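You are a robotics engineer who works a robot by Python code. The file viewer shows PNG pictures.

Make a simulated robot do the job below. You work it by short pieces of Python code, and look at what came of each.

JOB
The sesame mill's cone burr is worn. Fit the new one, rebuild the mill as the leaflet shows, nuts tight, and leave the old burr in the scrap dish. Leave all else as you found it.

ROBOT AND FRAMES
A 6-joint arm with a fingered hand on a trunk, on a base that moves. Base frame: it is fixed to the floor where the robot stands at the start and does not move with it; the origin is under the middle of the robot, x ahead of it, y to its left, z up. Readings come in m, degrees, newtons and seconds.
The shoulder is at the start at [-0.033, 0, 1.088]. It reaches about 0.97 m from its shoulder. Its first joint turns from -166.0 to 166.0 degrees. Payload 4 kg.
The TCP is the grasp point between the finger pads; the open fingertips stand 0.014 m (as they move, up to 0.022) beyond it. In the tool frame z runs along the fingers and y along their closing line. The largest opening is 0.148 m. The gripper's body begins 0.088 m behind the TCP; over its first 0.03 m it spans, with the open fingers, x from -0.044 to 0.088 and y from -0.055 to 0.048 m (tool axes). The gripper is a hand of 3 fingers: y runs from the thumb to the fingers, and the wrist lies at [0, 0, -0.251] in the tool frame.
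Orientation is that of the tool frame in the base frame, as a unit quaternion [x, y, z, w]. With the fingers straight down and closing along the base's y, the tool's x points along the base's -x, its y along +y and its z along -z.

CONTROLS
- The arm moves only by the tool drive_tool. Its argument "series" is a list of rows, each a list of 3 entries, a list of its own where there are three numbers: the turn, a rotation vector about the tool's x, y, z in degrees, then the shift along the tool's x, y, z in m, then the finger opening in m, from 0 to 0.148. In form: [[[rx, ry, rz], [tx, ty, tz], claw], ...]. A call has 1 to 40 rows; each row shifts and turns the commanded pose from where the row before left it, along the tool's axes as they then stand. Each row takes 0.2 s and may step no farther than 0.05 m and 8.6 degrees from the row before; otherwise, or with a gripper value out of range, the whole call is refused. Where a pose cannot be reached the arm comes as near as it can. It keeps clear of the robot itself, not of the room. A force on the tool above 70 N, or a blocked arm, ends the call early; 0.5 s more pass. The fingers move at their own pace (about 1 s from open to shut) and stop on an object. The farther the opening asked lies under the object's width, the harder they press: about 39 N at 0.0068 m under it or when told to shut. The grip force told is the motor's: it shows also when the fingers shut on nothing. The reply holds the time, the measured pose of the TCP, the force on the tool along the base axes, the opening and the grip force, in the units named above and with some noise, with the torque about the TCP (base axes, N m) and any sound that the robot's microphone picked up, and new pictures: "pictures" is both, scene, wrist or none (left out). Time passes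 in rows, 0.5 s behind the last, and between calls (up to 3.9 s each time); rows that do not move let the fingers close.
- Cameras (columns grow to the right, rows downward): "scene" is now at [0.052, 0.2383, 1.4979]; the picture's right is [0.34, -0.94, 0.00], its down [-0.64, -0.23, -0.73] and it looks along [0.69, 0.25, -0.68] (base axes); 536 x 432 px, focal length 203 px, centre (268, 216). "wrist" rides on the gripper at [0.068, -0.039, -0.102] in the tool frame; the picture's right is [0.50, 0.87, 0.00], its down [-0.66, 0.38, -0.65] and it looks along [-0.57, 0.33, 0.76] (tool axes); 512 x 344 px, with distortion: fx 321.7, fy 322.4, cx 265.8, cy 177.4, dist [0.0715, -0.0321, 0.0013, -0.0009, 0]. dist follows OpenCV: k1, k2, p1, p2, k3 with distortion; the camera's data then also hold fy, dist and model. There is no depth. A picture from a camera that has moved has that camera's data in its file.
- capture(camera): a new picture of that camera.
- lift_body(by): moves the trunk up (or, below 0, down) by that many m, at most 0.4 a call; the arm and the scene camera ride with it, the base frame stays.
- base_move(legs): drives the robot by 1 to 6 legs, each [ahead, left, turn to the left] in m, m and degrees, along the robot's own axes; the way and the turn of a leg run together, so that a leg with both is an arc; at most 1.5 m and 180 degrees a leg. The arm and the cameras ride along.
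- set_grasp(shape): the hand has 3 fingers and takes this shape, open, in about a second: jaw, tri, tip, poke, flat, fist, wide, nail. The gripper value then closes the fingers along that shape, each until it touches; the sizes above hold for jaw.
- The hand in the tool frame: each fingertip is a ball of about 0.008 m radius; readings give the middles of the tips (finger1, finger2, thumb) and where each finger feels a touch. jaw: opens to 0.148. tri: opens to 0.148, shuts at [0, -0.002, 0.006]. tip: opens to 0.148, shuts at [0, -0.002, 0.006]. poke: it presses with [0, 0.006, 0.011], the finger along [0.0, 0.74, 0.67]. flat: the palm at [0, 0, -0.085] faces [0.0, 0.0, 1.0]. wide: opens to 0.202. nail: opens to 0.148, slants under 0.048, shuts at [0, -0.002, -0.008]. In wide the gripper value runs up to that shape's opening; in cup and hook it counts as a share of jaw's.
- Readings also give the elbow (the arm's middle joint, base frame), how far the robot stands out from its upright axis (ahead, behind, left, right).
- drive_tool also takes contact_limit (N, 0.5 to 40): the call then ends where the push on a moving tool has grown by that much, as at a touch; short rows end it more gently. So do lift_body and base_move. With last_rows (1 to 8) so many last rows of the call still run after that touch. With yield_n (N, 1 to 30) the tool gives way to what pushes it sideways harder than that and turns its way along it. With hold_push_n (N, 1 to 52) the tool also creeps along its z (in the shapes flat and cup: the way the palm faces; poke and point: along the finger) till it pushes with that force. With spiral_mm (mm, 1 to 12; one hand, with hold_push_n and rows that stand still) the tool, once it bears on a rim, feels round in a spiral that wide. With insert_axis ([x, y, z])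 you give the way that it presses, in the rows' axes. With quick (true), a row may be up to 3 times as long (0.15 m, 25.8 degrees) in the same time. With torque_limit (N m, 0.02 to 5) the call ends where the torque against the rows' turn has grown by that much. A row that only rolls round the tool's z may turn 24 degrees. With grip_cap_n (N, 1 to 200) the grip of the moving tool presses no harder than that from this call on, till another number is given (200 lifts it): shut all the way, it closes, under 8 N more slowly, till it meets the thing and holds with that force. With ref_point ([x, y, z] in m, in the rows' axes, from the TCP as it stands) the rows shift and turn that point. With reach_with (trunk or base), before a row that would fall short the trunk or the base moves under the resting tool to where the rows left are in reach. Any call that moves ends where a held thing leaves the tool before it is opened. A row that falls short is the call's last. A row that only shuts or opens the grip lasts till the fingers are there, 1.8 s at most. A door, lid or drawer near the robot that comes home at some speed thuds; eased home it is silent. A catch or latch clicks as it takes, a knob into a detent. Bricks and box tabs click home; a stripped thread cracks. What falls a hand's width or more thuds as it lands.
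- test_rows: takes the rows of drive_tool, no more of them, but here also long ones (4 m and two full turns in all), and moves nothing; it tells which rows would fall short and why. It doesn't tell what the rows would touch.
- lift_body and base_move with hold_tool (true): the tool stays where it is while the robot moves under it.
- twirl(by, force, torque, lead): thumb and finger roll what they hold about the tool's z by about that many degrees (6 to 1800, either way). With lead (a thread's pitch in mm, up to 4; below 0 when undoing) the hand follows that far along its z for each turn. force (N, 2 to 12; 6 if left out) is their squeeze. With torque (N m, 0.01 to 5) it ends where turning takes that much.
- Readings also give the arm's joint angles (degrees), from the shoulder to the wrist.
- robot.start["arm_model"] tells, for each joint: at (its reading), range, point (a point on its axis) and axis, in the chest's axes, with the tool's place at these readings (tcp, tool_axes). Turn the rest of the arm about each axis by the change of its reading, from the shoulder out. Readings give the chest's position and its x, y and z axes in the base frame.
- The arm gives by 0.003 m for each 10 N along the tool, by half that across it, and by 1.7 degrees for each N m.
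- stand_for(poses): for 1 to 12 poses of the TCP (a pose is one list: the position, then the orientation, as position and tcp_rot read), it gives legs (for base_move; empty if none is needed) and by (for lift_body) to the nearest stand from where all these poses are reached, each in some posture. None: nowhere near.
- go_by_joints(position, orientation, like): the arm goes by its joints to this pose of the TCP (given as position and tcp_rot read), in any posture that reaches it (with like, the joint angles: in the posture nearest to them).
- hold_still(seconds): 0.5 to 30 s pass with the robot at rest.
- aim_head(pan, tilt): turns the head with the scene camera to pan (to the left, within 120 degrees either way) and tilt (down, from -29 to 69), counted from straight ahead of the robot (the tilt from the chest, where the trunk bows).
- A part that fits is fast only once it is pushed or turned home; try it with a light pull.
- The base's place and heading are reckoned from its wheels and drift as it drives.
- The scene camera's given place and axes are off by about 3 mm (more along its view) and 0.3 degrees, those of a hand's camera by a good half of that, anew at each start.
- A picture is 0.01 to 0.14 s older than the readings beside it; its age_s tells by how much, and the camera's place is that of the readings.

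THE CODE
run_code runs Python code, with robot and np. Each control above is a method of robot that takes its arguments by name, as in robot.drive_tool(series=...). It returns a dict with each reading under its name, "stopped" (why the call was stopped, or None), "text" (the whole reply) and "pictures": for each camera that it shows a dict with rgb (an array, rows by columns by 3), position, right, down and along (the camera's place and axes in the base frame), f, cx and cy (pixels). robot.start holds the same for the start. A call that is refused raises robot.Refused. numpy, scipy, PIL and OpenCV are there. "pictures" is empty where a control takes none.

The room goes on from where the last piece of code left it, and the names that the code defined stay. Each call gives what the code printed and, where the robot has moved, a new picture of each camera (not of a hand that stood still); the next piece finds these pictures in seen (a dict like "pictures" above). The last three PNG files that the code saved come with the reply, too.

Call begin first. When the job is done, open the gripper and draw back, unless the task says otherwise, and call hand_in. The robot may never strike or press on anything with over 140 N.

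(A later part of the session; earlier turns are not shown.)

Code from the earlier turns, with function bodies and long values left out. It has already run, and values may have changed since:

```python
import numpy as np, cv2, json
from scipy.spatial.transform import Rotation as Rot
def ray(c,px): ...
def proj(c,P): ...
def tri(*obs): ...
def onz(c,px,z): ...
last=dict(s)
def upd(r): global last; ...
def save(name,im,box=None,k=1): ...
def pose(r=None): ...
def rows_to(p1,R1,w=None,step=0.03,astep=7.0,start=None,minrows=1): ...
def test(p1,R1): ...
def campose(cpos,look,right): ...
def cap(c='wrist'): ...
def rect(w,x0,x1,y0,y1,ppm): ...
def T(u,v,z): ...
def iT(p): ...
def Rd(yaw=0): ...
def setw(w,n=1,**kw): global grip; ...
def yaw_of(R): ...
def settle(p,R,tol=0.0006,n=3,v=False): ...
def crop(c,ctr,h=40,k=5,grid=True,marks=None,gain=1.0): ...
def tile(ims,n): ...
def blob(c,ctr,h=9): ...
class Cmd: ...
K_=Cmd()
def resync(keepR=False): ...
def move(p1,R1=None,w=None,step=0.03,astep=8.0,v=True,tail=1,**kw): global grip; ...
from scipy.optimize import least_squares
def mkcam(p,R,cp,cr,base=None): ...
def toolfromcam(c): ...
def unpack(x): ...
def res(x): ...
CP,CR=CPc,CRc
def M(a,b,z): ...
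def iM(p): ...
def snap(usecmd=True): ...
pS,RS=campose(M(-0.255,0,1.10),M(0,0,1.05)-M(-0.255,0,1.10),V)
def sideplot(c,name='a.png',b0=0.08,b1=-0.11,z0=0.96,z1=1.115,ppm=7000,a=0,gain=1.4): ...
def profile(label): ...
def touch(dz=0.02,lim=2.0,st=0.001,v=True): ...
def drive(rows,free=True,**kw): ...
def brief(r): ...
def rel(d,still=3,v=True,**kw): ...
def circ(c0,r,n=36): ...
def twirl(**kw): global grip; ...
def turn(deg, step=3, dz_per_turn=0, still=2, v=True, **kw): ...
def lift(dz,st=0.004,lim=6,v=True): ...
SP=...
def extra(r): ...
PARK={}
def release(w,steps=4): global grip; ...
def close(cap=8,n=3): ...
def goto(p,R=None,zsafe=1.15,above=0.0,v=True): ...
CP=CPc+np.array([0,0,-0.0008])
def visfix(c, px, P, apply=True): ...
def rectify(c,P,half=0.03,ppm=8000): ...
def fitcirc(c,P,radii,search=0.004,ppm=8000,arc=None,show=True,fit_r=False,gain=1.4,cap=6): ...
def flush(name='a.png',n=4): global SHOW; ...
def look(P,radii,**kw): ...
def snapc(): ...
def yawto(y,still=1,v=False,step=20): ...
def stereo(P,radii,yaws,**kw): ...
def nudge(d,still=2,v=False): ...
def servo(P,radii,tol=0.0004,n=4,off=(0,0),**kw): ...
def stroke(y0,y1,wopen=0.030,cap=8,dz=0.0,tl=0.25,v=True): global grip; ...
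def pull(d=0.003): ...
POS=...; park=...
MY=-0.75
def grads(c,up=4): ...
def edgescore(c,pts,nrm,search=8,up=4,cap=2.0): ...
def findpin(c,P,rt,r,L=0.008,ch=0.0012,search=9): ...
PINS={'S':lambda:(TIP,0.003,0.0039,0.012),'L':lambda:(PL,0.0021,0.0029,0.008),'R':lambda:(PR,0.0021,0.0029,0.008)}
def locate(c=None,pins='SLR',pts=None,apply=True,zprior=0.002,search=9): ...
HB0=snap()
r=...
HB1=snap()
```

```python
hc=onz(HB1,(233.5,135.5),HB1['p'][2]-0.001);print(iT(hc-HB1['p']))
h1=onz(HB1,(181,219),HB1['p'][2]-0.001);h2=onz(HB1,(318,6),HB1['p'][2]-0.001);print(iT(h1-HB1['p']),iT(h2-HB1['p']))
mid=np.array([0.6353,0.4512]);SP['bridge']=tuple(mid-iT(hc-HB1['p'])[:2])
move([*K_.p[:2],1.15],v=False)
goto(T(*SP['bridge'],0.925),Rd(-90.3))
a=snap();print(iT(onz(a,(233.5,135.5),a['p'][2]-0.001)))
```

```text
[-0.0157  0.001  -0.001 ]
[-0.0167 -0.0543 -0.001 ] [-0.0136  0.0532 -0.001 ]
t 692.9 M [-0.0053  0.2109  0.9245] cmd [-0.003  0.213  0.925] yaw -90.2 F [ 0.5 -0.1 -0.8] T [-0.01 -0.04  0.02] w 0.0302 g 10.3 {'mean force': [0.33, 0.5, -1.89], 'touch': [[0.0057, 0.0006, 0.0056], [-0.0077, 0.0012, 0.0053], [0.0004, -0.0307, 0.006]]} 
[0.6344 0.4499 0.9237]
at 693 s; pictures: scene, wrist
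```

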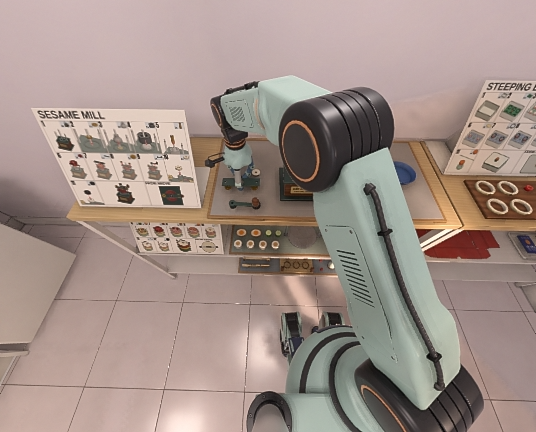

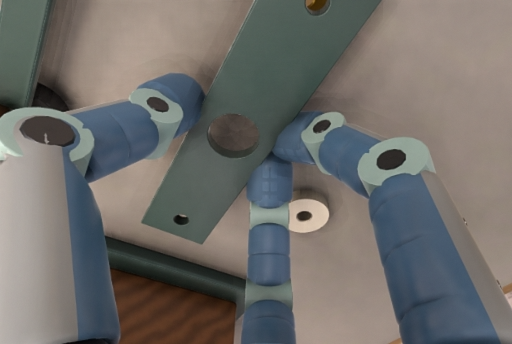

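```python
rel([-0.0005,0.0012,-0.012],v=False)
r=touch(0.014,lim=3.5)
rel([0,0,-0.0005],still=2)
PARK['bridge']=(K_.p.copy(),K_.R)
a=snap()
r=setw(0.066,2,free=False);brief(r)
b=snap();lift(0.04,st=0.008);c=snap()
save('a.png',np.hstack([a['rgb'],b['rgb'],c['rgb']]))
```

```text
t 696.4 M [-0.0042  0.2147  0.9079] cmd [-0.0035  0.2142  0.9079] yaw -90.2 F [-0.   0.6 -0.2] T [ 0.01  0.02 -0.03] w 0.0307 g 10.2 {'touch': [[0.0053, 0.0009, 0.0054], [-0.0077, 0.0014, 0.0044], [-0.0003, -0.0327, 0.0062]]} STOP: stopped in row 11: the force on the tool changed by as much as was asked; the commanded pose now lies on the r
t 697.1 M [-0.0041  0.2148  0.9074] cmd [-0.0035  0.2142  0.9074] yaw -90.2 F [ 1.1 -0.1  1.2] T [ 0.01  0.03 -0.01] w 0.0307 g 11.0 {'mean force': [0.18, 0.63, 1.37], 'touch': [[0.0063, 0.0009, 0.0047], [-0.008, 0.0008, 0.0049], [0.0006, -0.0315, 0.0058]]} 
t 698.7 M [-0.0031  0.2133  0.9068] cmd [-0.0035  0.2142  0.9074] yaw -90.2 F [-1.  -0.2  0.1] T [ 0.   -0.02  0.01] w 0.0665 g 0.1 {'mean force': [0.04, 0.02, 0.6]} 
t 700.9 M [-0.0044  0.214   0.9442] cmd [-0.0037  0.2141  0.9468] yaw -90.2 F [-0.4  0.1  0.9] T [0.01 0.02 0.01] w 0.0665 g 0.0 {'mean force': [-0.07, -0.12, -0.46]}
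at 701 s; pictures: scene, wrist, a.png
```

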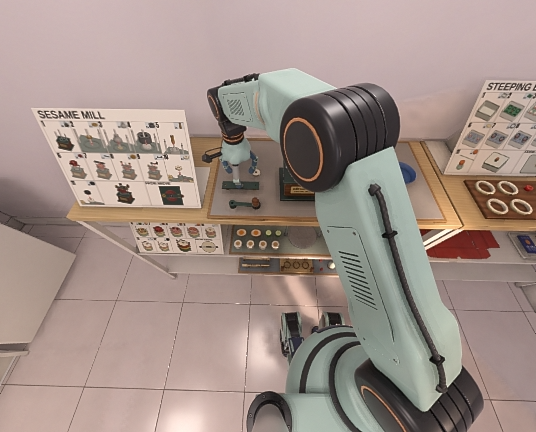

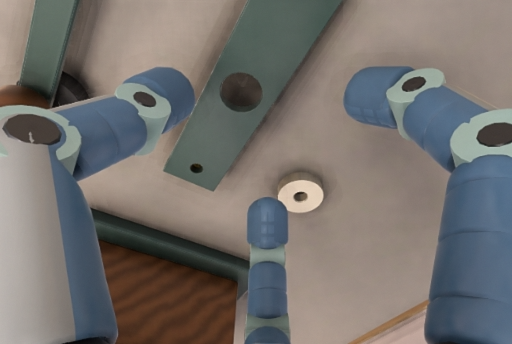

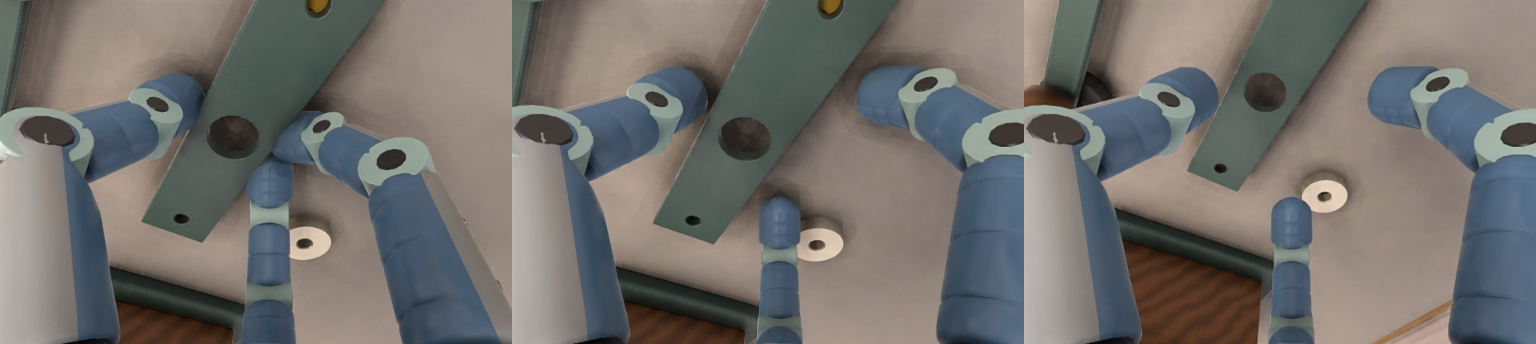

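```python
move([*K_.p[:2],1.15],v=False);setw(0.10,1)
move(M(0,0,1.15),Rd(-30+MY),v=False);move(M(0,0,1.085),tail=2)
c=snapc();locate(c,search=12);c=snapc()
X=fitcirc(c,M(0,0,1.0455),[0.0435],fit_r=True,ppm=5000,arc=[(-130,130)]);print(iM(X))
X=fitcirc(c,M(0,0,1.0455),[0.040],fit_r=True,ppm=5000);print(iM(X))
flush(n=5)
```

```text
t 707.3 M [ 0.0007 -0.0007  1.0838] cmd [ 0.0001 -0.0001  1.0849] yaw -30.3 F [-0.3 -0.1  0.6] T [-0.01 -0.01 -0.02] w 0.0995 g 0.1 {'mean force': [-0.17, 0.42, -0.16]} 
 hand really at [-0.0009  0.0001  1.0887] off mm [-1.   0.2  3.8] yaw off -2.29 res [-4.7 -5.6  4.4  5.3  1.2  1.5] DOUBTFUL, not applied
radius 0.0442 score 1.97
[0.0001 0.0016 1.0455]
radius 0.0411 score 2.24
[0.0002 0.0016 1.0455]
at 707 s; pictures: scene, wrist, a.png
```

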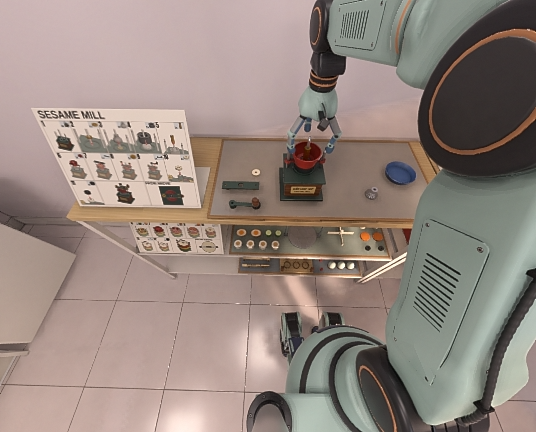

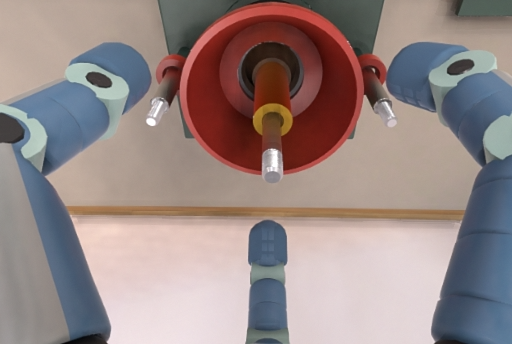

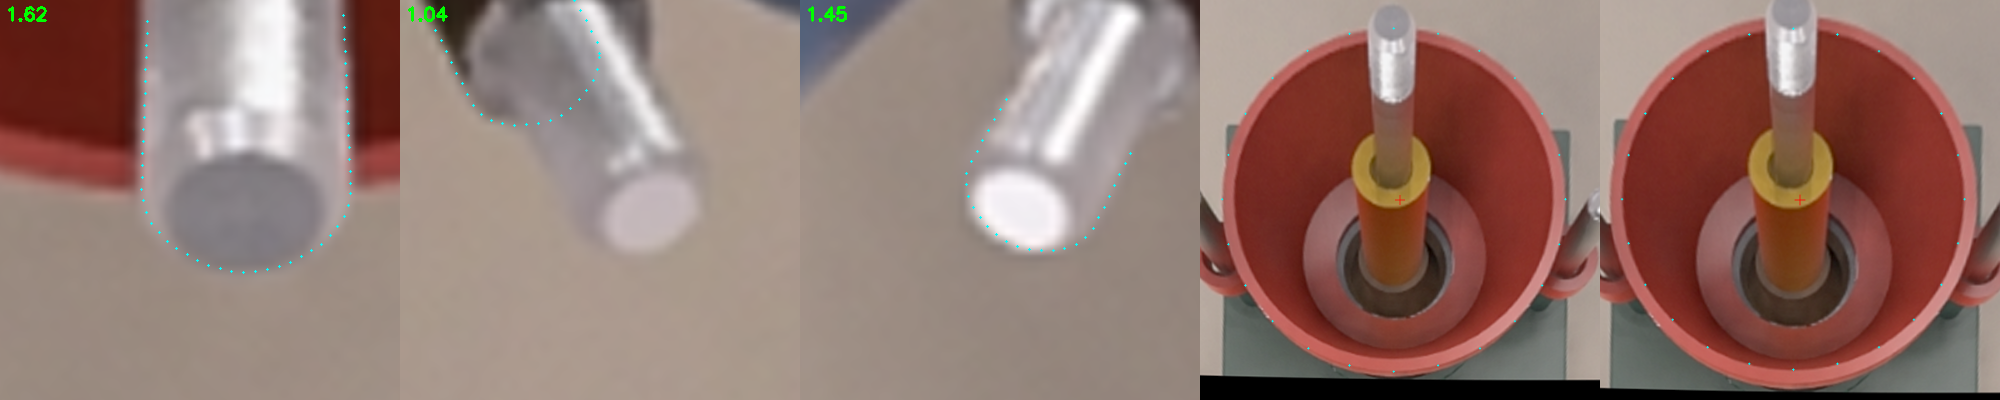

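```python
import itertools
def locate(c=None,pins='SLR',apply=True,zprior=0.002,search=9):
    c=c or snapc();ob=[]
    for n in pins:
        P,rt,r_,L=PINS[n]();px=proj(c,P)[0]
        if not(6<px[1]<335 and 20<px[0]<490): continue
        q,sc=findpin(c,P,rt,r_,L,search=search);ob.append((sc,n,P,q))
    ob.sort(key=lambda o:-o[0])
    for k in range(len(ob),0,-1):
        o_=ob[:k]
        def rs(x):
            cc=mkcam(c['p']+x[:3],Rot.from_rotvec([0,0,x[3]])*c['R'],CP,CR)
            return np.concatenate([(proj(cc,P)[0]-px)/0.4 for _,_,P,px in o_]+[[x[2]/zprior,x[3]/0.005]])
        so=least_squares(rs,np.zeros(4),x_scale=0.001);x=so.x;ok=np.abs(so.fun[:-2]*0.4).max()<0.8 and abs(x[3])<0.015 and np.linalg.norm(x[:3])<0.006
        if ok: break
    print(' hand at',iM(c['p']+x[:3]),'off mm',(iT(x[:3])*1000).round(1),'yaw %.2f'%np.degrees(x[3]),[(o[1],round(float(o[0]),1)) for o in o_],'res %.1f'%np.abs(so.fun[:-2]*0.4).max(),'' if ok else 'DOUBTFUL, not applied')
    if apply and ok: K_.p=K_.p+x[:3];K_.n=16
    return x
locate()
move(M(0,0,1.065),tail=2,v=False);locate();SHOW=[]
move(M(0,0,1.044),step=0.004,tail=2,contact_limit=4);locate(apply=False);SHOW=[]
c=snapc();X=fitcirc(c,np.array([*K_.p[:2],1.0455]),[0.0441,0.0411],ppm=5000,arc=[(-100,100),None]);print(iT(X-K_.p));flush()
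```

```text
hand at [ 0.0006 -0.0016  1.0837] off mm [ 0.5 -1.6 -1.1] yaw 0.10 [('S', 1.6), ('R', 1.5)] res 0.1 
 hand at [ 0.0003 -0.0007  1.0641] off mm [ 0.3 -0.7 -0.9] yaw 0.18 [('R', 1.3), ('S', 1.3)] res 0.2 
t 709.7 M [-0.0019  0.0019  1.0441] cmd [-0.0001  0.0001  1.044 ] yaw -30.4 F [0.  0.1 0.5] T [-0.02 -0.02 -0.01] w 0.0995 g 0.0 {'mean force': [0.22, -0.08, -0.35]} 
 hand at [-0.0008  0.0022  1.0447] off mm [-0.7  2.1  0.7] yaw 0.14 [('S', 1.4), ('R', 1.0), ('L', 0.8)] res 0.3 
[-0.0008 -0.0023  0.0015]
at 710 s; pictures: scene, wrist, a.png
```

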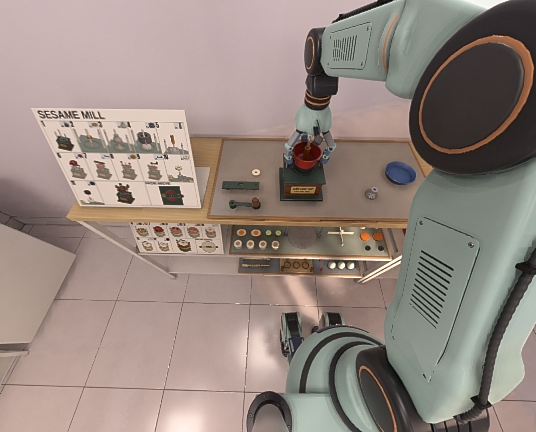

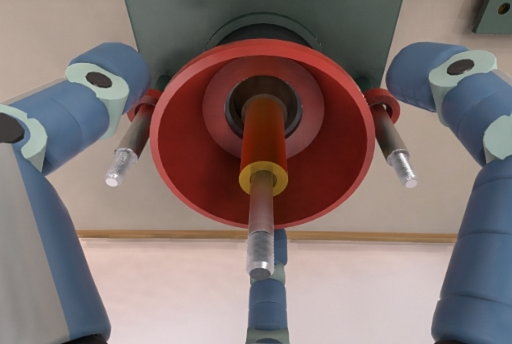

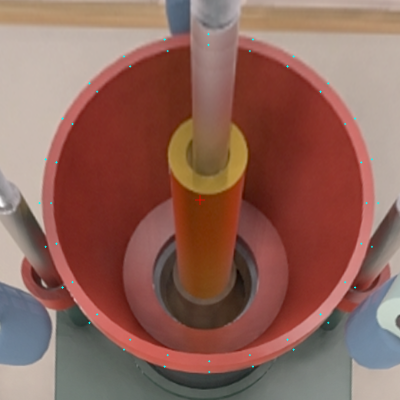

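```python
nudge([0,-0.0018]);locate(apply=False)
upd(robot.hold_still(seconds=2));locate(apply=False);SHOW=[]
close(10,4);print(last['fingertips'])
a=snap()
r=lift(0.012,st=0.002,lim=6);print(r['fingertips'])
b=snap();save('a.png',np.hstack([a['rgb'],b['rgb']]),k=1.5)
```

```text
hand at [-0.001   0.0002  1.0449] off mm [-0.9  1.9  0.9] yaw 0.20 [('S', 1.6), ('R', 1.0), ('L', 0.7)] res 0.4 
 hand at [-0.001   0.0003  1.0448] off mm [-0.9  1.9  0.8] yaw 0.25 [('S', 1.6), ('R', 1.0), ('L', 0.7)] res 0.4 
t 714.6 M [-0.0016  0.0028  1.0431] cmd [-0.0001 -0.0017  1.044 ] yaw -30.4 F [ 0.4  0.4 -0.1] T [ 0.02 -0.01  0.  ] w 0.0792 g 10.1 {'mean force': [0.09, 0.59, -0.03], 'touch': [[0.0351, 0.0208, 0.0035], [-0.0363, 0.0199, 0.0037], [-0.0007, -0.0468, -0.0022]]} 
[[0.0396, 0.0219, 0.0066], [-0.0394, 0.0221, 0.0059], [0.0006, -0.0485, 0.0056]]
t 716.4 M [-0.0021 -0.0004  1.0558] cmd [-0.0002 -0.0016  1.056 ] yaw -30.4 F [ 0.4  0.3 -1.7] T [ 0.   -0.03  0.01] w 0.0789 g 10.1 {'mean force': [0.28, 0.87, -1.18], 'touch': [[0.0351, 0.0211, 0.0034], [-0.0352, 0.02, 0.0047], [-0.0008, -0.0452, -0.0024]]} 
[[0.0405, 0.0235, 0.0054], [-0.0399, 0.0231, 0.0052], [0.0006, -0.0485, 0.0056]]
at 716 s; pictures: scene, wrist, a.png
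```

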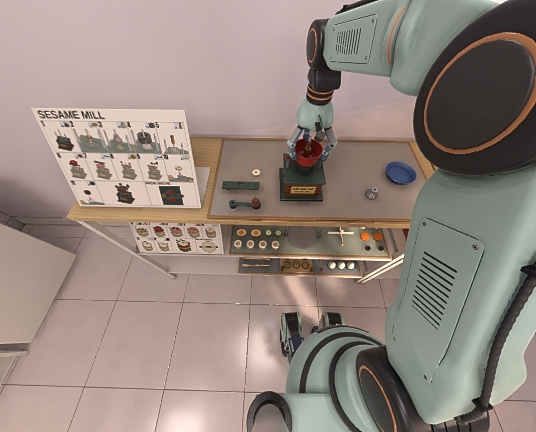

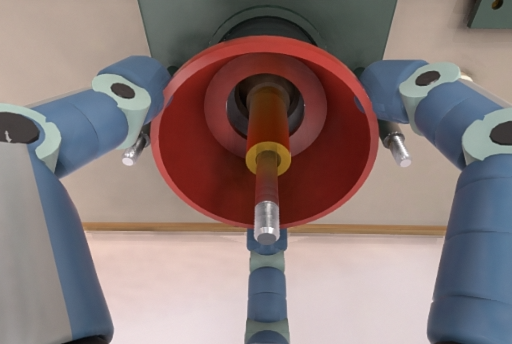

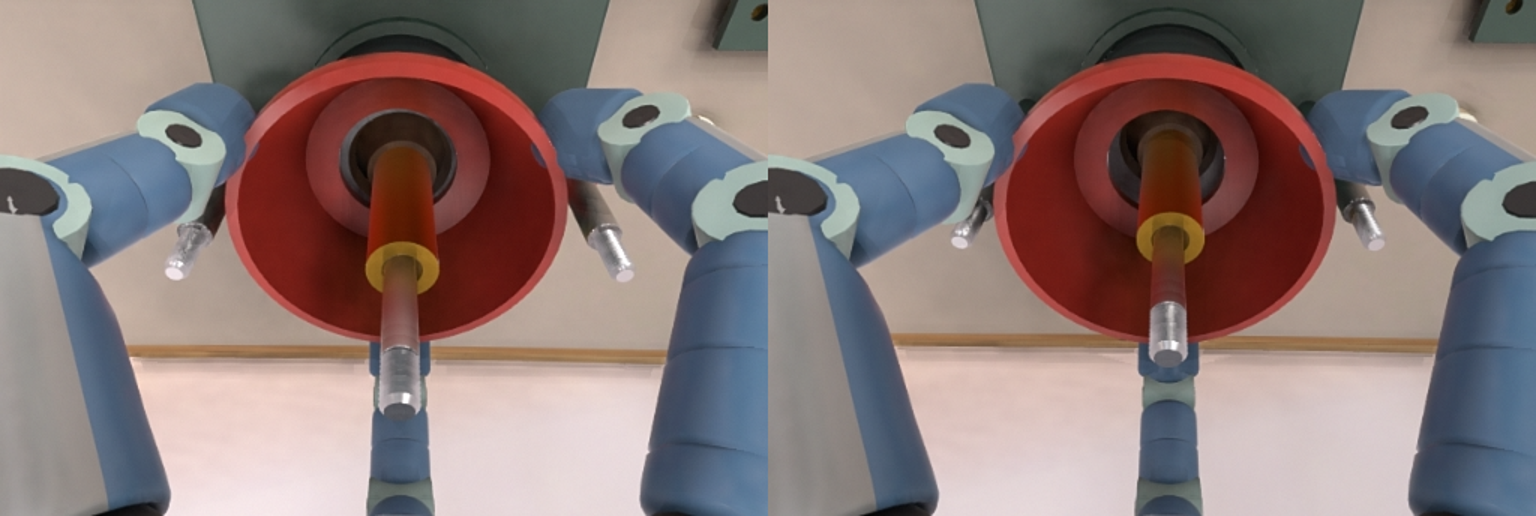

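```python
HP0=a
r=lift(0.05,st=0.004,lim=5)
if not r['stopped']: r=lift(0.065,st=0.008,lim=5)
HP1=snap()
if not r['stopped']:
    move(T(*SP['hopper'],1.175),Rd(-30+MY),v=False);move(T(*SP['hopper'],0.97),tail=2)
    upd(robot.aim_head(pan=-40,tilt=52))
```

```text
t 719.6 M [0.0009 0.0006 1.1039] cmd [-0.0002 -0.0015  1.1059] yaw -30.6 F [ 0.2 -0.2 -1.2] T [-0.01  0.01  0.01] w 0.0787 g 10.4 {'mean force': [-0.26, -0.42, -1.12], 'touch': [[0.0355, 0.0205, 0.0037], [-0.0345, 0.0209, 0.0041], [-0.0011, -0.0454, -0.0021]]} 
t 722.8 M [0.0005 0.0014 1.171 ] cmd [-0.0001 -0.0013  1.1709] yaw -30.4 F [ 0.2 -0.2  0. ] T [-0.02  0.01  0.02] w 0.0782 g 9.7 {'mean force': [0.36, -0.1, -0.7], 'touch': [[0.0354, 0.0221, 0.0039], [-0.0352, 0.0214, 0.0033], [-0.0008, -0.045, -0.0024]]} 
t 727.8 M [-0.0734 -0.3635  0.9692] cmd [-0.0713 -0.3677  0.97  ] yaw -30.4 F [-0.3 -0.4 -0.8] T [-0.    0.02  0.  ] w 0.0782 g 9.9 {'mean force': [0.8, -0.01, -1.94], 'touch': [[0.035, 0.0218, 0.0043], [-0.0351, 0.0208, 0.0039], [-0.0011, -0.0456, -0.0016]]}
at 729 s; pictures: scene, wrist
```

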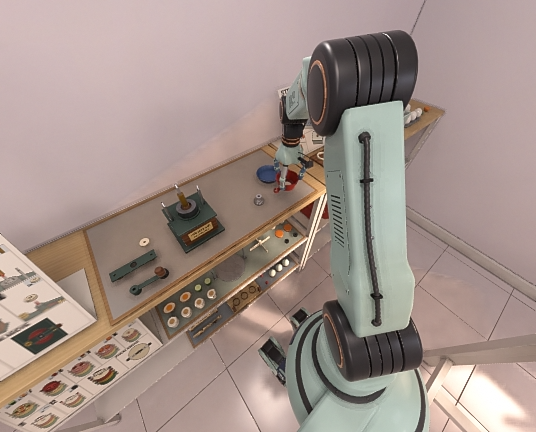

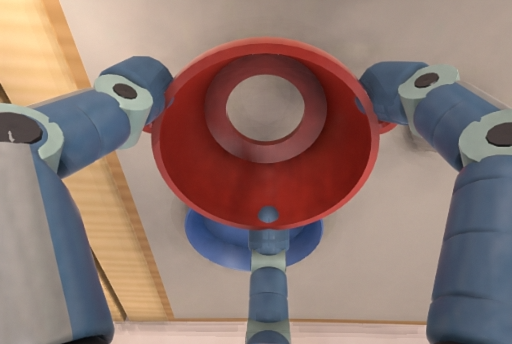

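```python
move(T(*SP['hopper'],0.945),v=False,contact_limit=4)
r=touch(0.025,lim=3.5)
rel([0,0,-0.0003],still=2)
PARK['hopper']=(K_.p.copy(),K_.R)
release(0.098);a=snap();lift(0.04,st=0.008);b=snap()
POS['hopper']=fitcirc(b,T(*SP['hopper'],PARK['hopper'][0][2]+0.001),[0.0441,0.0411],ppm=5000,arc=[(-100,100),None]);print(iT(POS['hopper']))
save('b.png',np.hstack([a['rgb'],b['rgb']]),k=1.5);SHOW=[]
```

```text
t 735.7 M [-0.0719 -0.3684  0.9236] cmd [-0.0715 -0.3677  0.9236] yaw -30.4 F [-0.2 -0.3 -1. ] T [ 0.05 -0.01 -0.01] w 0.0775 g 9.7 {'touch': [[0.0345, 0.0217, 0.0051], [-0.0348, 0.0199, 0.0042], [-0.0005, -0.0454, -0.0028]]} STOP: stopped in row 22: the force on the tool changed by as much as was asked; the commanded pose now lies on the r
t 736.3 M [-0.0718 -0.3684  0.9237] cmd [-0.0715 -0.3677  0.9233] yaw -30.6 F [-0.9  1.  -1.5] T [-0.01  0.03  0.04] w 0.0775 g 10.3 {'mean force': [0.15, 0.07, -1.38], 'touch': [[0.034, 0.0214, 0.0056], [-0.0352, 0.0211, 0.0037], [-0.0009, -0.0446, -0.003]]} 
t 738.1 M [-0.0719 -0.3684  0.9241] cmd [-0.0715 -0.3677  0.9233] yaw -30.6 F [ 0.5 -1.   0. ] T [-0.01 -0.02  0.  ] w 0.0971 g 0.1 {'mean force': [-0.03, 0.13, -0.2]} 
t 740.3 M [-0.073  -0.3674  0.964 ] cmd [-0.0718 -0.3676  0.9634] yaw -30.6 F [ 0.1 -0.4  0.5] T [ 0.    0.   -0.02] w 0.0972 g 0.1 {'mean force': [0.13, 0.11, -0.04]} 
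[ 0.5767 -0.1303  0.9243]
at 740 s; pictures: scene, wrist, b.png
```

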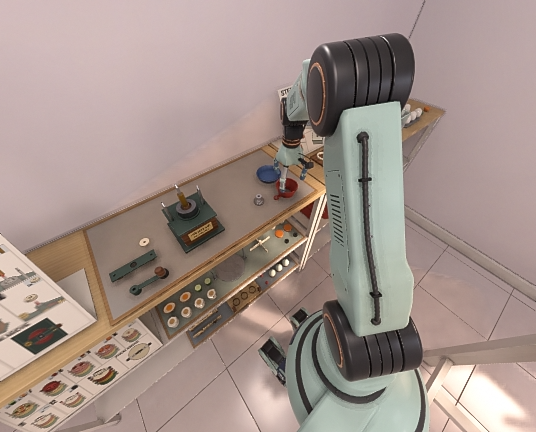

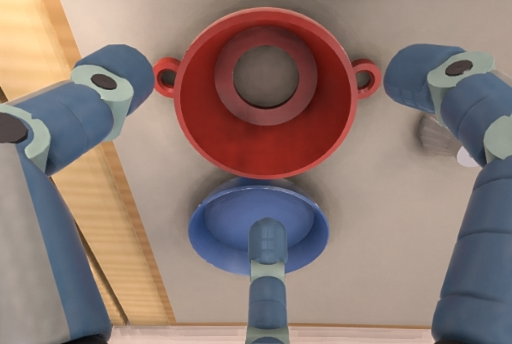

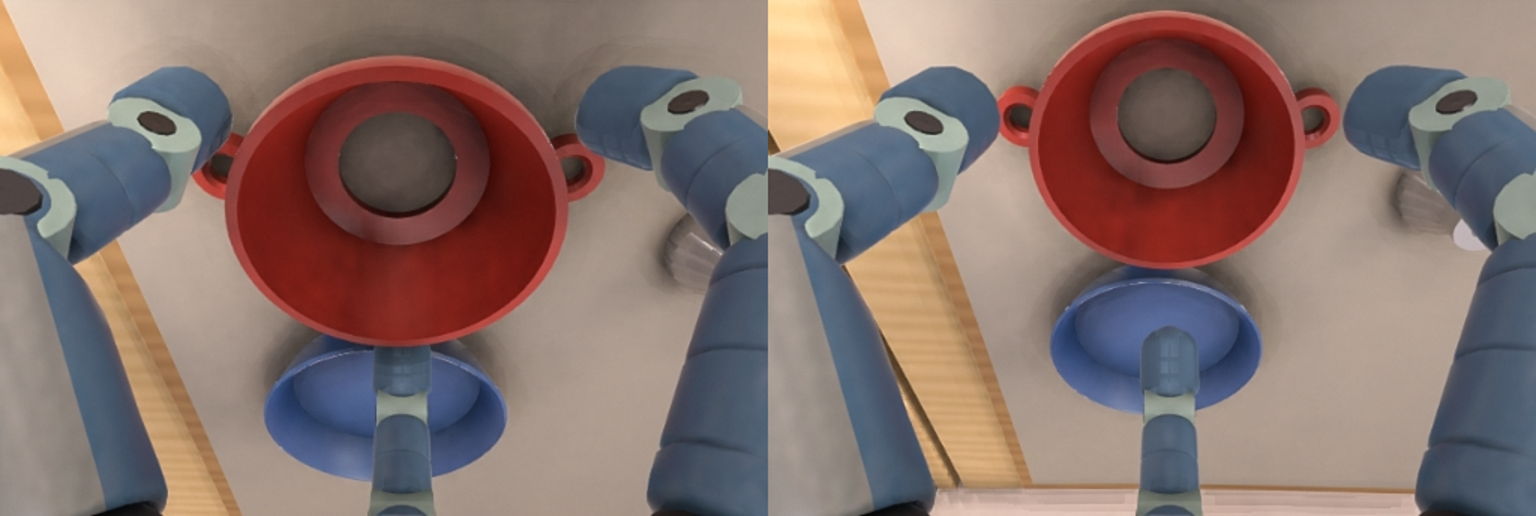

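```python
move([*K_.p[:2],1.15],v=False);move(T(0.50,0.22,1.17),Rd(-30),w=0.148,v=False)
upd(robot.aim_head(pan=-10,tilt=50))
def sideview(**kw):
    move(pS,RS,tail=2,v=False);c=snap();im=sideplot(c,**kw);return c
SV1=sideview()
```

```text
at 748 s; pictures: scene, wrist, a.png
```

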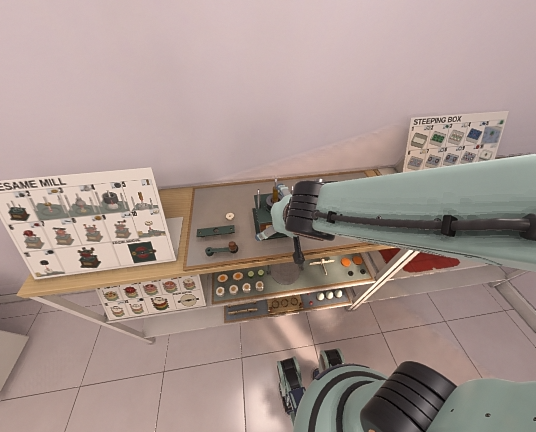

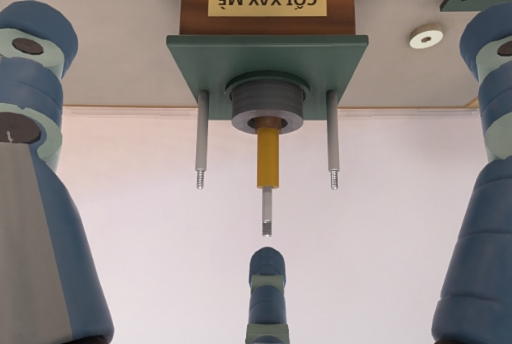

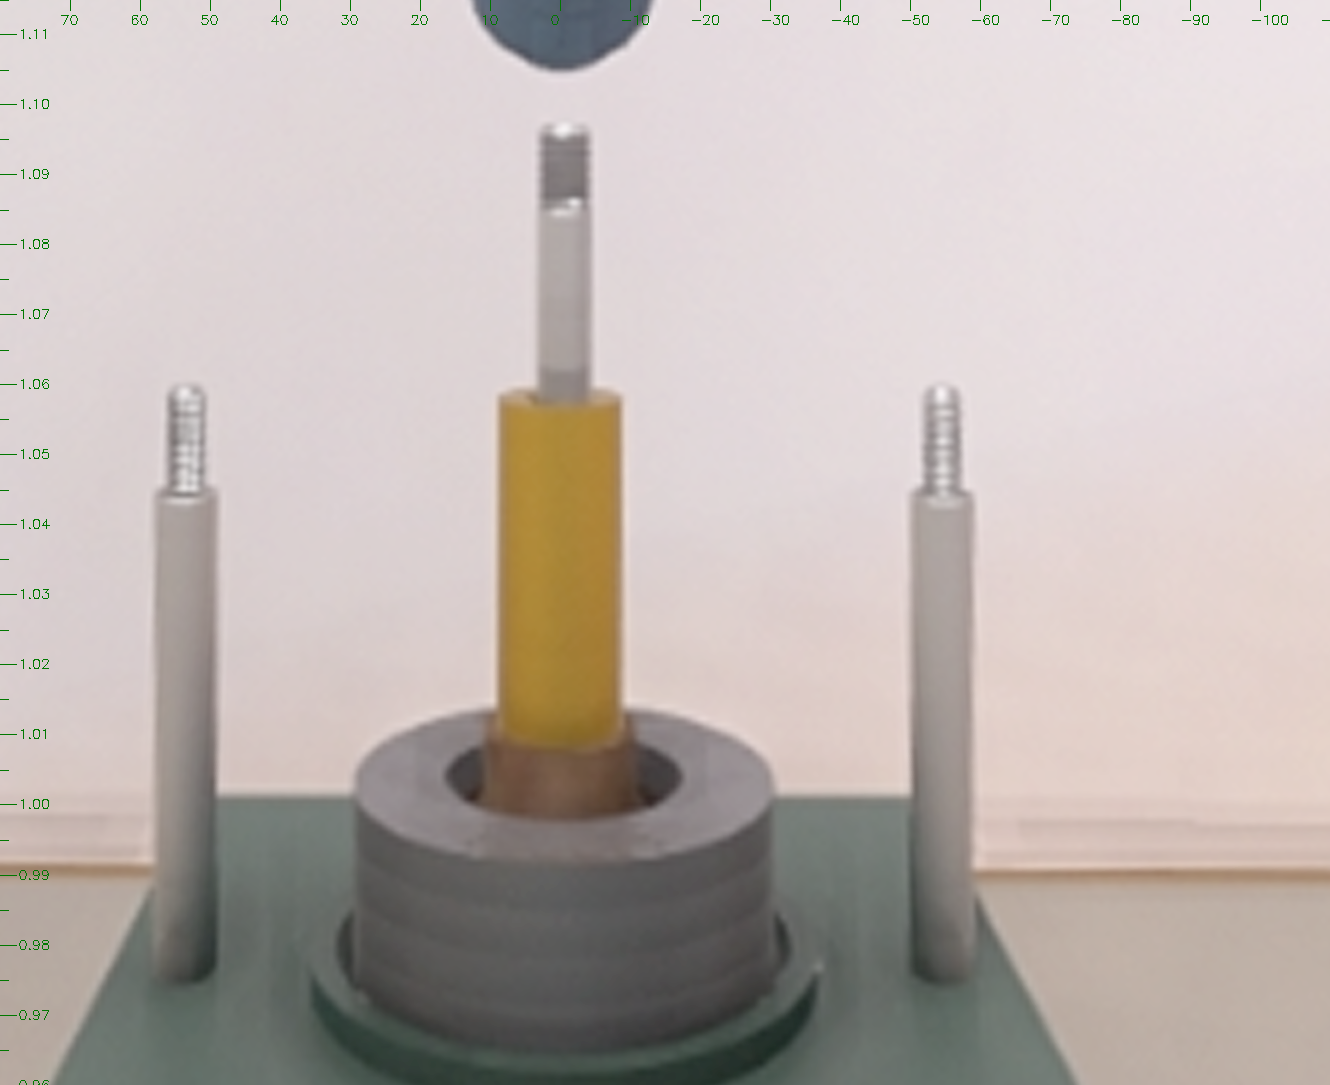

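```python
import io,contextlib
def quiet(f,*a,**k):
    with contextlib.redirect_stdout(io.StringIO()): return f(*a,**k)
move(T(0.52,0.23,1.15),Rd(-30),v=False);move(M(0,0,1.14),Rd(-60),v=False,w=0.12);move(M(0,0,1.11),tail=2,v=False)
def err(tag):
    global SHOW
    x=quiet(locate,apply=False);SHOW=[];print(tag,'cmd',(iM(K_.p)*1000).round(1),'err',(iT(x[:3])*1000).round(1),'yaw %.2f'%np.degrees(x[3]),'read',(iT(np.array(last['position'])-K_.p)*1000).round(1))
err('start')
for d in [0.0007]*3+[-0.0007]*5+[0.0007]*2: rel([0,d,0],still=1,v=False);err('b')
for d in [0.0007]*3+[-0.0007]*5+[0.0007]*2: rel([d,0,0],still=1,v=False);err('a')
for d in [-0.004]*6+[0.004]*4+[-0.004]*4: rel([0,0,d],still=1,v=False);err('z')
```

```text
start cmd [  -0.1    0.1 1110. ] err [ 0.5 -0.4  1.6] yaw 0.12 read [-0.6  0.5  0.2]
b cmd [  -0.1    0.8 1110. ] err [0.5 0.2 1.9] yaw 0.15 read [-0.3 -0.4  0.6]
b cmd [  -0.1    1.5 1110. ] err [0.6 0.8 2.2] yaw 0.09 read [-2.   0.8  2. ]
b cmd [  -0.1    2.2 1110. ] err [0.8 0.2 2. ] yaw 0.12 read [-1.9  0.   2. ]
b cmd [  -0.1    1.5 1110. ] err [0.7 0.9 2. ] yaw 0.08 read [-1.9  0.7  2. ]
b cmd [  -0.1    0.8 1110. ] err [0.6 0.4 1.9] yaw 0.11 read [-0.  -0.7  1.9]
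b cmd [  -0.1    0.1 1110. ] err [0.7 1.2 1.8] yaw 0.16 read [-0.   0.1  1.9]
b cmd [  -0.1   -0.6 1110. ] err [0.5 1.1 1.9] yaw 0.16 read [-0.3 -0.7  1.3]
b cmd [  -0.    -1.3 1110. ] err [0.5 1.7 2. ] yaw 0.12 read [-0.3  0.1  1.3]
b cmd [  -0.1   -0.6 1110. ] err [-0.3  1.1  1.9] yaw 0.12 read [-0.5  0.3  2.2]
b cmd [  -0.1    0.1 1110. ] err [-0.4  1.6  2. ] yaw 0.15 read [-2.5  0.6  0.8]
a cmd [   0.6    0.1 1110. ] err [0.4 1.3 1.2] yaw 0.16 read [-0.2  1.4  0.4]
a cmd [   1.3    0.1 1110. ] err [0.4 1.1 1.4] yaw 0.18 read [ 0.2 -0.4  0.8]
a cmd [   2.     0.1 1110. ] err [0.1 0.9 1. ] yaw 0.12 read [-0.6 -0.3  0.7]
a cmd [   1.3    0.1 1110. ] err [0.7 1.  1. ] yaw 0.14 read [ 0.1 -0.3  0.8]
a cmd [   0.6    0.1 1110. ] err [0.5 1.1 2.2] yaw 0.14 read [0.6 1.1 0.9]
a cmd [  -0.1    0.1 1110. ] err [0.6 1.2 1.7] yaw 0.19 read [-0.7  0.9  1.7]
a cmd [  -0.8    0.  1110. ] err [0.8 1.4 2.1] yaw 0.16 read [0.1 0.9 1.7]
a cmd [  -1.5    0.  1110. ] err [0.5 1.6 2.1] yaw 0.12 read [0.2 1.6 2. ]
a cmd [  -0.8    0.  1110. ] err [-0.1  1.5  2.2] yaw 0.18 read [-0.4  1.6  2. ]
a cmd [  -0.1    0.1 1110. ] err [0.4 1.3 1.5] yaw 0.12 read [ 0.8  0.6 -0.3]
z cmd [  -0.1    0.1 1106. ] err [0.6 1.2 1.6] yaw 0.14 read [ 0.2 -0.  -0.2]
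z cmd [  -0.1    0.1 1102. ] err [0.6 1.1 2.6] yaw 0.13 read [-0.   0.8  2.4]
z cmd [  -0.1    0.1 1098. ] err [-0.2  1.2  1.5] yaw 0.12 read [-0.4  1.  -0.7]
z cmd [  -0.1    0.1 1094. ] err [0.4 1.1 1.1] yaw 0.18 read [ 0.2  0.6 -0.4]
z cmd [  -0.1    0.1 1090. ] err [0.4 0.2 1.1] yaw 0.10 read [-0.8 -0.6  0.1]
z cmd [  -0.1    0.1 1086. ] err [ 0.4 -0.2  1.3] yaw 0.10 read [ 0.  -0.7 -0. ]
z cmd [  -0.1    0.1 1090. ] err [ 0.4 -0.1  1.2] yaw 0.12 read [-0.8 -1.1 -1.3]
z cmd [  -0.1    0.1 1094. ] err [ 0.3 -0.1  0.8] yaw 0.15 read [ 0.6 -0.3  0.4]
z cmd [  -0.1    0.1 1098. ] err [ 1.3 -0.1  0.1] yaw 0.14 read [ 1.2 -0.3 -1. ]
z cmd [  -0.1    0.1 1102. ] err [1.4 0.7 1.3] yaw 0.17 read [ 0.4 -0.2  0.3]
z cmd [  -0.1    0.1 1098. ] err [1.4 0.7 1.5] yaw 0.15 read [0.  0.2 1.3]
z cmd [  -0.1    0.1 1094. ] err [1.4 0.6 2.6] yaw 0.10 read [ 0.5 -0.2  1.8]
z cmd [  -0.1    0.1 1090. ] err [1.2 0.5 3.1] yaw 0.16 read [ 1.1 -0.6  2.1]
z cmd [  -0.1    0.1 1086. ] err [1.5 1.6 1.6] yaw 0.16 read [1.4 1.  0.6]
at 770 s; pictures: scene, wrist
```

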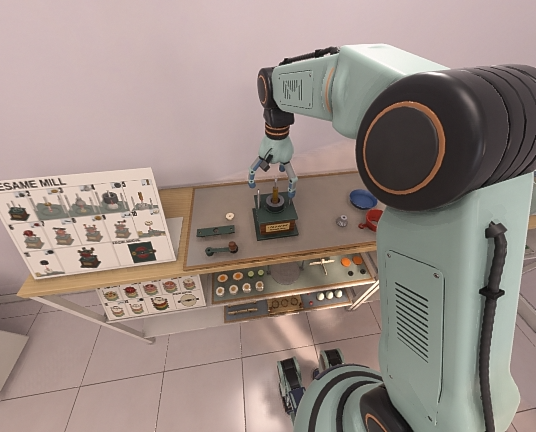

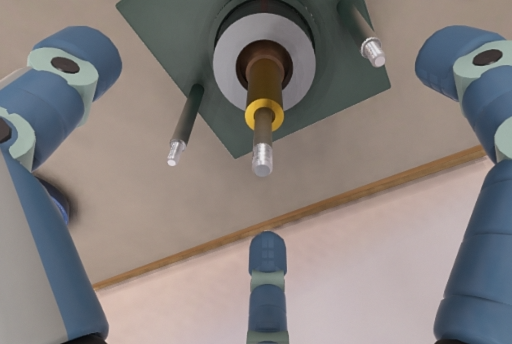

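```python
K_.p=K_.p+T(0.0006,0.0007,0.0015);K_.n=16
move(M(0,0,1.085),Rd(-30+MY),w=0.034,tail=2,v=False);setw(0.034,1)
move(M(0,0,1.0555),step=0.005,tail=2,contact_limit=4)
locate(pins='S',apply=False)
c=snapc();X=fitcirc(c,np.array([*K_.p[:2],1.058]),[0.0087],arc=[(-180,180)]);print(iT(X-K_.p));flush()
```

```text
t 774.5 M [-0.0009  0.0008  1.0531] cmd [-0.0001  0.      1.0553] yaw -30.8 F [-1.1  0.2 -0.4] T [ 0.    0.01 -0.01] w 0.0334 g 0.1 {'mean force': [-0.01, -0.15, 0.21]} 
 hand at [-0.0016  0.0003  1.0553] off mm [-1.6  0.2 -0. ] yaw -0.00 [('S', 1.7)] res 0.0 
[0.0012 0.0003 0.0027]
at 775 s; pictures: scene, wrist, a.png
```

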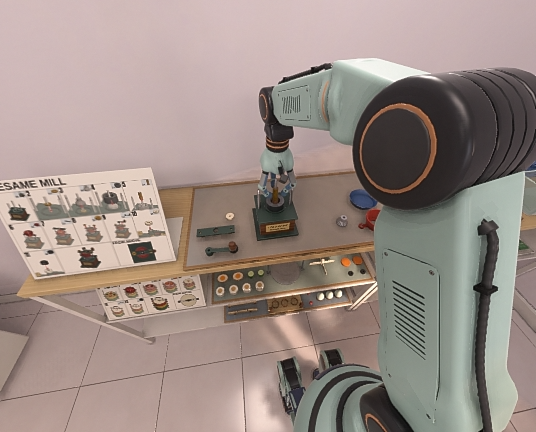

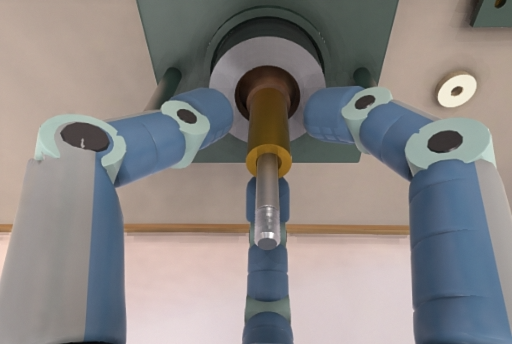

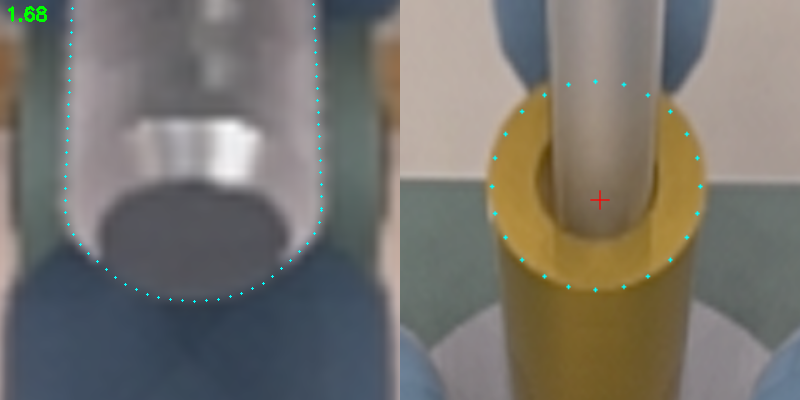

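```python
nudge([0.0008,0.0002]);close(8,4);HS0=snap()
r=lift(0.05,st=0.004,lim=5)
if not r['stopped']: r=lift(0.05,st=0.005,lim=5)
HS1=snap()
save('a.png',np.hstack([crop(HS0,(268,130),80,4,gain=1.3),crop(HS1,(268,130),80,4,gain=1.3)]))
```

```text
t 776.8 M [ 0.0002 -0.0002  1.0536] cmd [0.0007 0.0003 1.0553] yaw -30.8 F [-0.8 -1.1  0.3] T [-0.02  0.06  0.04] w 0.0123 g 6.4 {'mean force': [-0.35, -0.37, 0.03], 'touch': [[0.0071, 0.0039, 0.0059], [-0.0082, 0.0045, 0.0057], [0.0008, -0.0089, 0.0059]]} 
t 780.0 M [ 0.0012 -0.0018  1.1059] cmd [0.0008 0.0001 1.1054] yaw -30.8 F [-0.1 -0.3 -1. ] T [ 0.    0.01 -0.01] w 0.011 g 8.0 {'mean force': [-0.47, -0.17, -0.47], 'touch': [[0.008, 0.0025, 0.0063], [-0.0079, 0.0041, 0.0058], [0.001, -0.0092, 0.0064]]} 
t 782.7 M [-0.0008 -0.0012  1.1554] cmd [0.0007 0.     1.1554] yaw -30.8 F [ 0.4 -0.4 -1.2] T [-0.03 -0.01  0.02] w 0.0113 g 7.7 {'mean force': [-0.16, 0.41, -0.67], 'touch': [[0.0081, 0.0038, 0.0065], [-0.0083, 0.0035, 0.0057], [0.0015, -0.0095, 0.006]]}
at 783 s; pictures: scene, wrist, a.png
```

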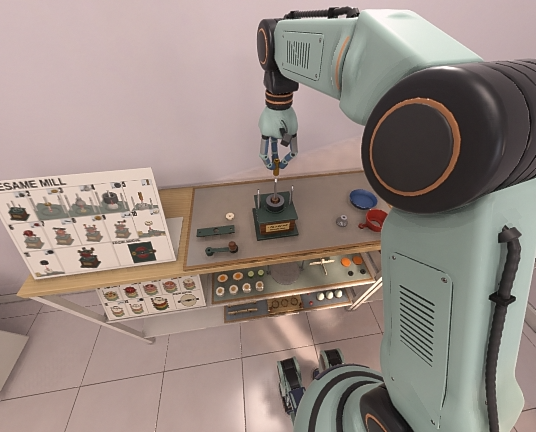

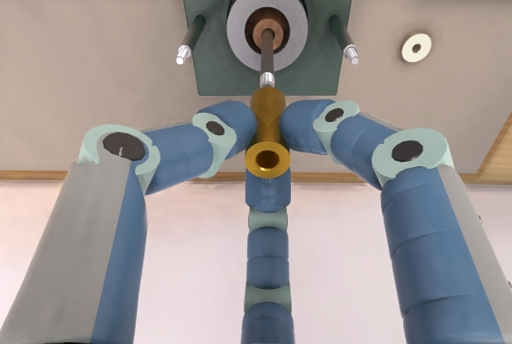

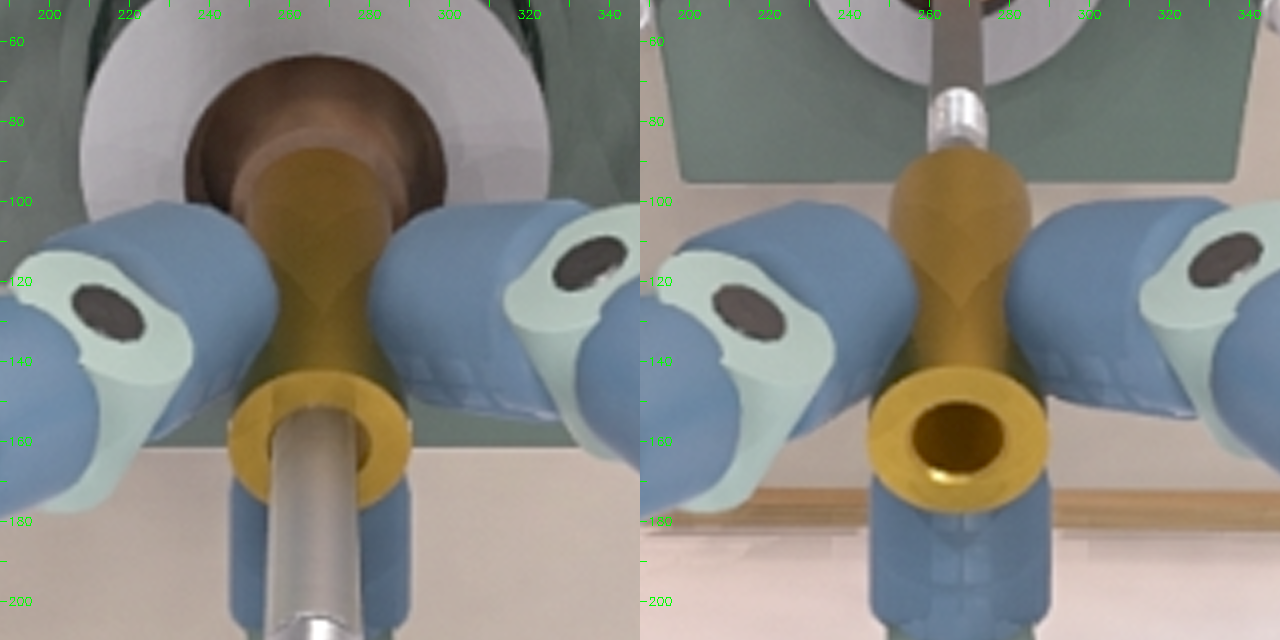

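```python
move([*K_.p[:2],1.17],v=False)
a,b=park('sleeve',Rd(-30+MY),0.9295,0.03,zsafe=1.17,up=0.04,press=0.0003)
POS['sleeve']=fitcirc(b,T(*SP['sleeve'],0.933),[0.009,0.0047]);print(iT(POS['sleeve']));SHOW=[]
save('a.png',np.hstack([crop(a,(268,130),80,4,gain=1.3),crop(b,(268,110),80,4,gain=1.3)]))
```

```text
t 787.6 M [ 0.0303 -0.1703  0.9382] cmd [ 0.0312 -0.1715  0.9413] yaw -30.8 F [-0.   0.6 -0.3] T [-0.01  0.03  0.01] w 0.012 g 8.4 {'mean force': [0.19, -0.41, -0.83], 'touch': [[0.0085, 0.0021, 0.0057], [-0.0075, 0.0034, 0.005], [0.0009, -0.0093, 0.006]]} 
t 791.1 M [ 0.032  -0.1708  0.9292] cmd [ 0.0312 -0.1715  0.9292] yaw -30.8 F [-0.3  0.1  0.3] T [ 0.01 -0.01 -0.01] w 0.0121 g 8.5 {'touch': [[0.0082, 0.0022, 0.0055], [-0.0081, 0.0039, 0.0053], [0.0014, -0.0094, 0.0063]]} STOP: stopped in row 15: the force on the tool changed by as much as was asked; the commanded pose now lies on the r
t 791.8 M [ 0.032  -0.1708  0.9292] cmd [ 0.0312 -0.1715  0.9289] yaw -30.8 F [-1.  -0.8  0. ] T [-0.02  0.02 -0.05] w 0.0121 g 7.9 {'mean force': [-0.38, 0.34, 0.62], 'touch': [[0.008, 0.0024, 0.0059], [-0.0081, 0.0038, 0.0051], [0.0002, -0.009, 0.0058]]} 
t 793.8 M [ 0.0305 -0.1708  0.9277] cmd [ 0.0312 -0.1715  0.9289] yaw -30.8 F [0.9 0.2 1. ] T [-0.04  0.   -0.03] w 0.0311 g 0.1 {'mean force': [0.18, 0.23, 0.18]} 
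t 796.0 M [ 0.0316 -0.1703  0.9683] cmd [ 0.0313 -0.1713  0.9688] yaw -30.8 F [-0.1 -0.3 -0.4] T [-0.   -0.01  0.02] w 0.0311 g 0.1 {'mean force': [-0.46, -0.42, -0.26]} 
[0.6802 0.0657 0.933 ]
at 796 s; pictures: scene, wrist, a.png
```

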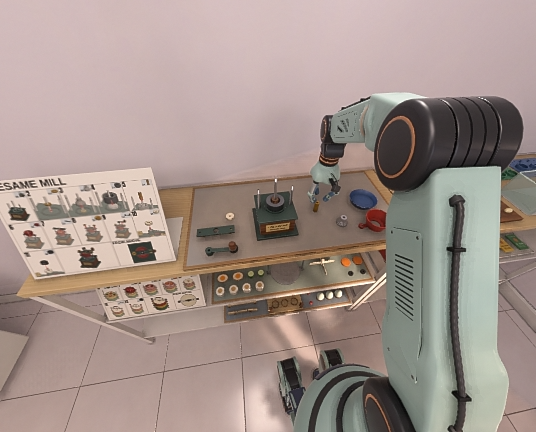

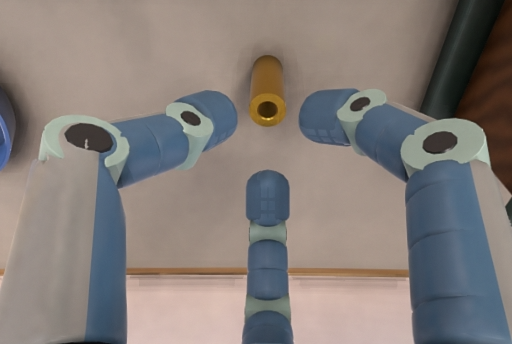

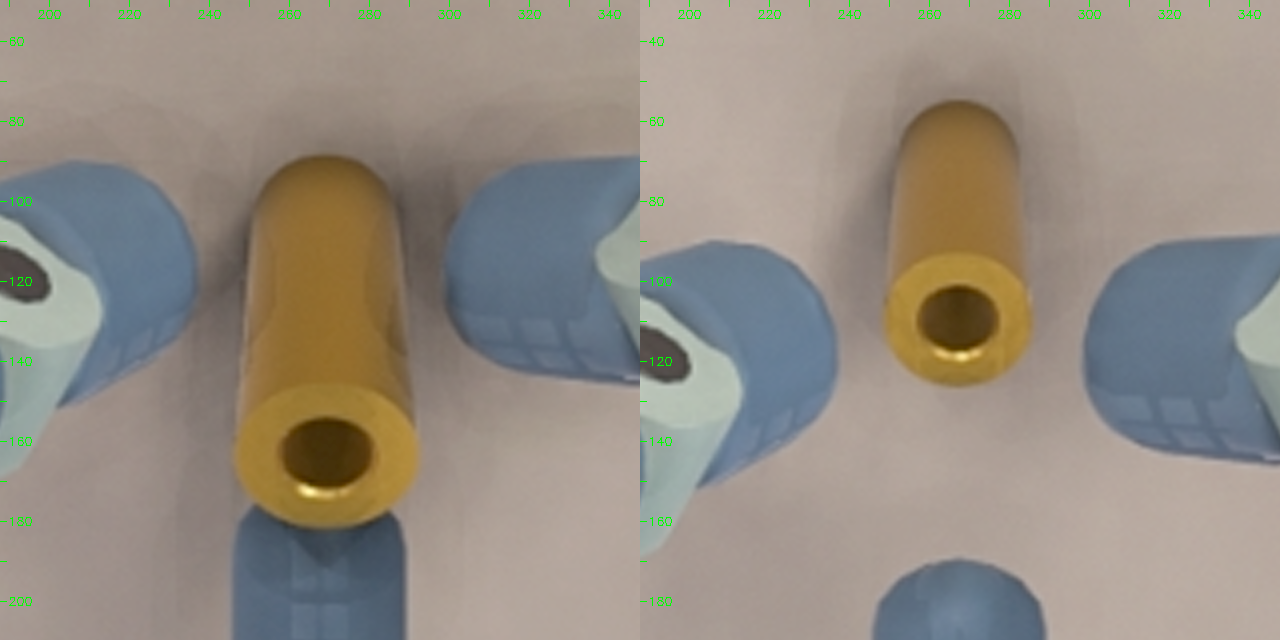

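```python
move([*K_.p[:2],1.15],v=False);setw(0.074,1)
move(M(0,0,1.15),Rd(-30+MY),v=False);move(M(0,0,1.075),tail=2,v=False);locate(apply=False)
move(M(0,0,1.025),step=0.005,tail=2,contact_limit=4);locate(apply=False,search=12)
flush()
if not last['stopped']:
    r=touch(0.021,lim=3.5);locate(apply=False,pins='LR',search=12);SHOW=[]
```

```text
hand at [0.0022 0.0007 1.0749] off mm [2.3 0.9 0. ] yaw 0.00 [('L', 0.9)] res 0.0 
t 804.2 M [-0.0018 -0.0003  1.0241] cmd [-0.0002 -0.      1.0249] yaw -30.8 F [ 0.5 -0.3  0.2] T [-0.03 -0.01 -0.01] w 0.0738 g 0.1 {'mean force': [-0.3, 0.07, -0.5]} 
 hand at [0.0013 0.0015 1.0249] off mm [1.5 1.5 0. ] yaw -0.00 [('L', 0.9)] res 0.0 
t 808.5 M [0.0002 0.0015 1.0077] cmd [-0.0002 -0.      1.0077] yaw -30.8 F [-0.2 -1.2  1.4] T [0.05 0.   0.05] w 0.0738 g 0.0  STOP: stopped in row 19: the force on the tool changed by as much as was asked; the commanded pose now lies on the r
 hand at [0.0051 0.0045 1.0077] off mm [ 5.3  4.5 -0. ] yaw -0.00 [('L', 0.2)] res 0.0 DOUBTFUL, not applied
at 809 s; pictures: scene, wrist, a.png
```

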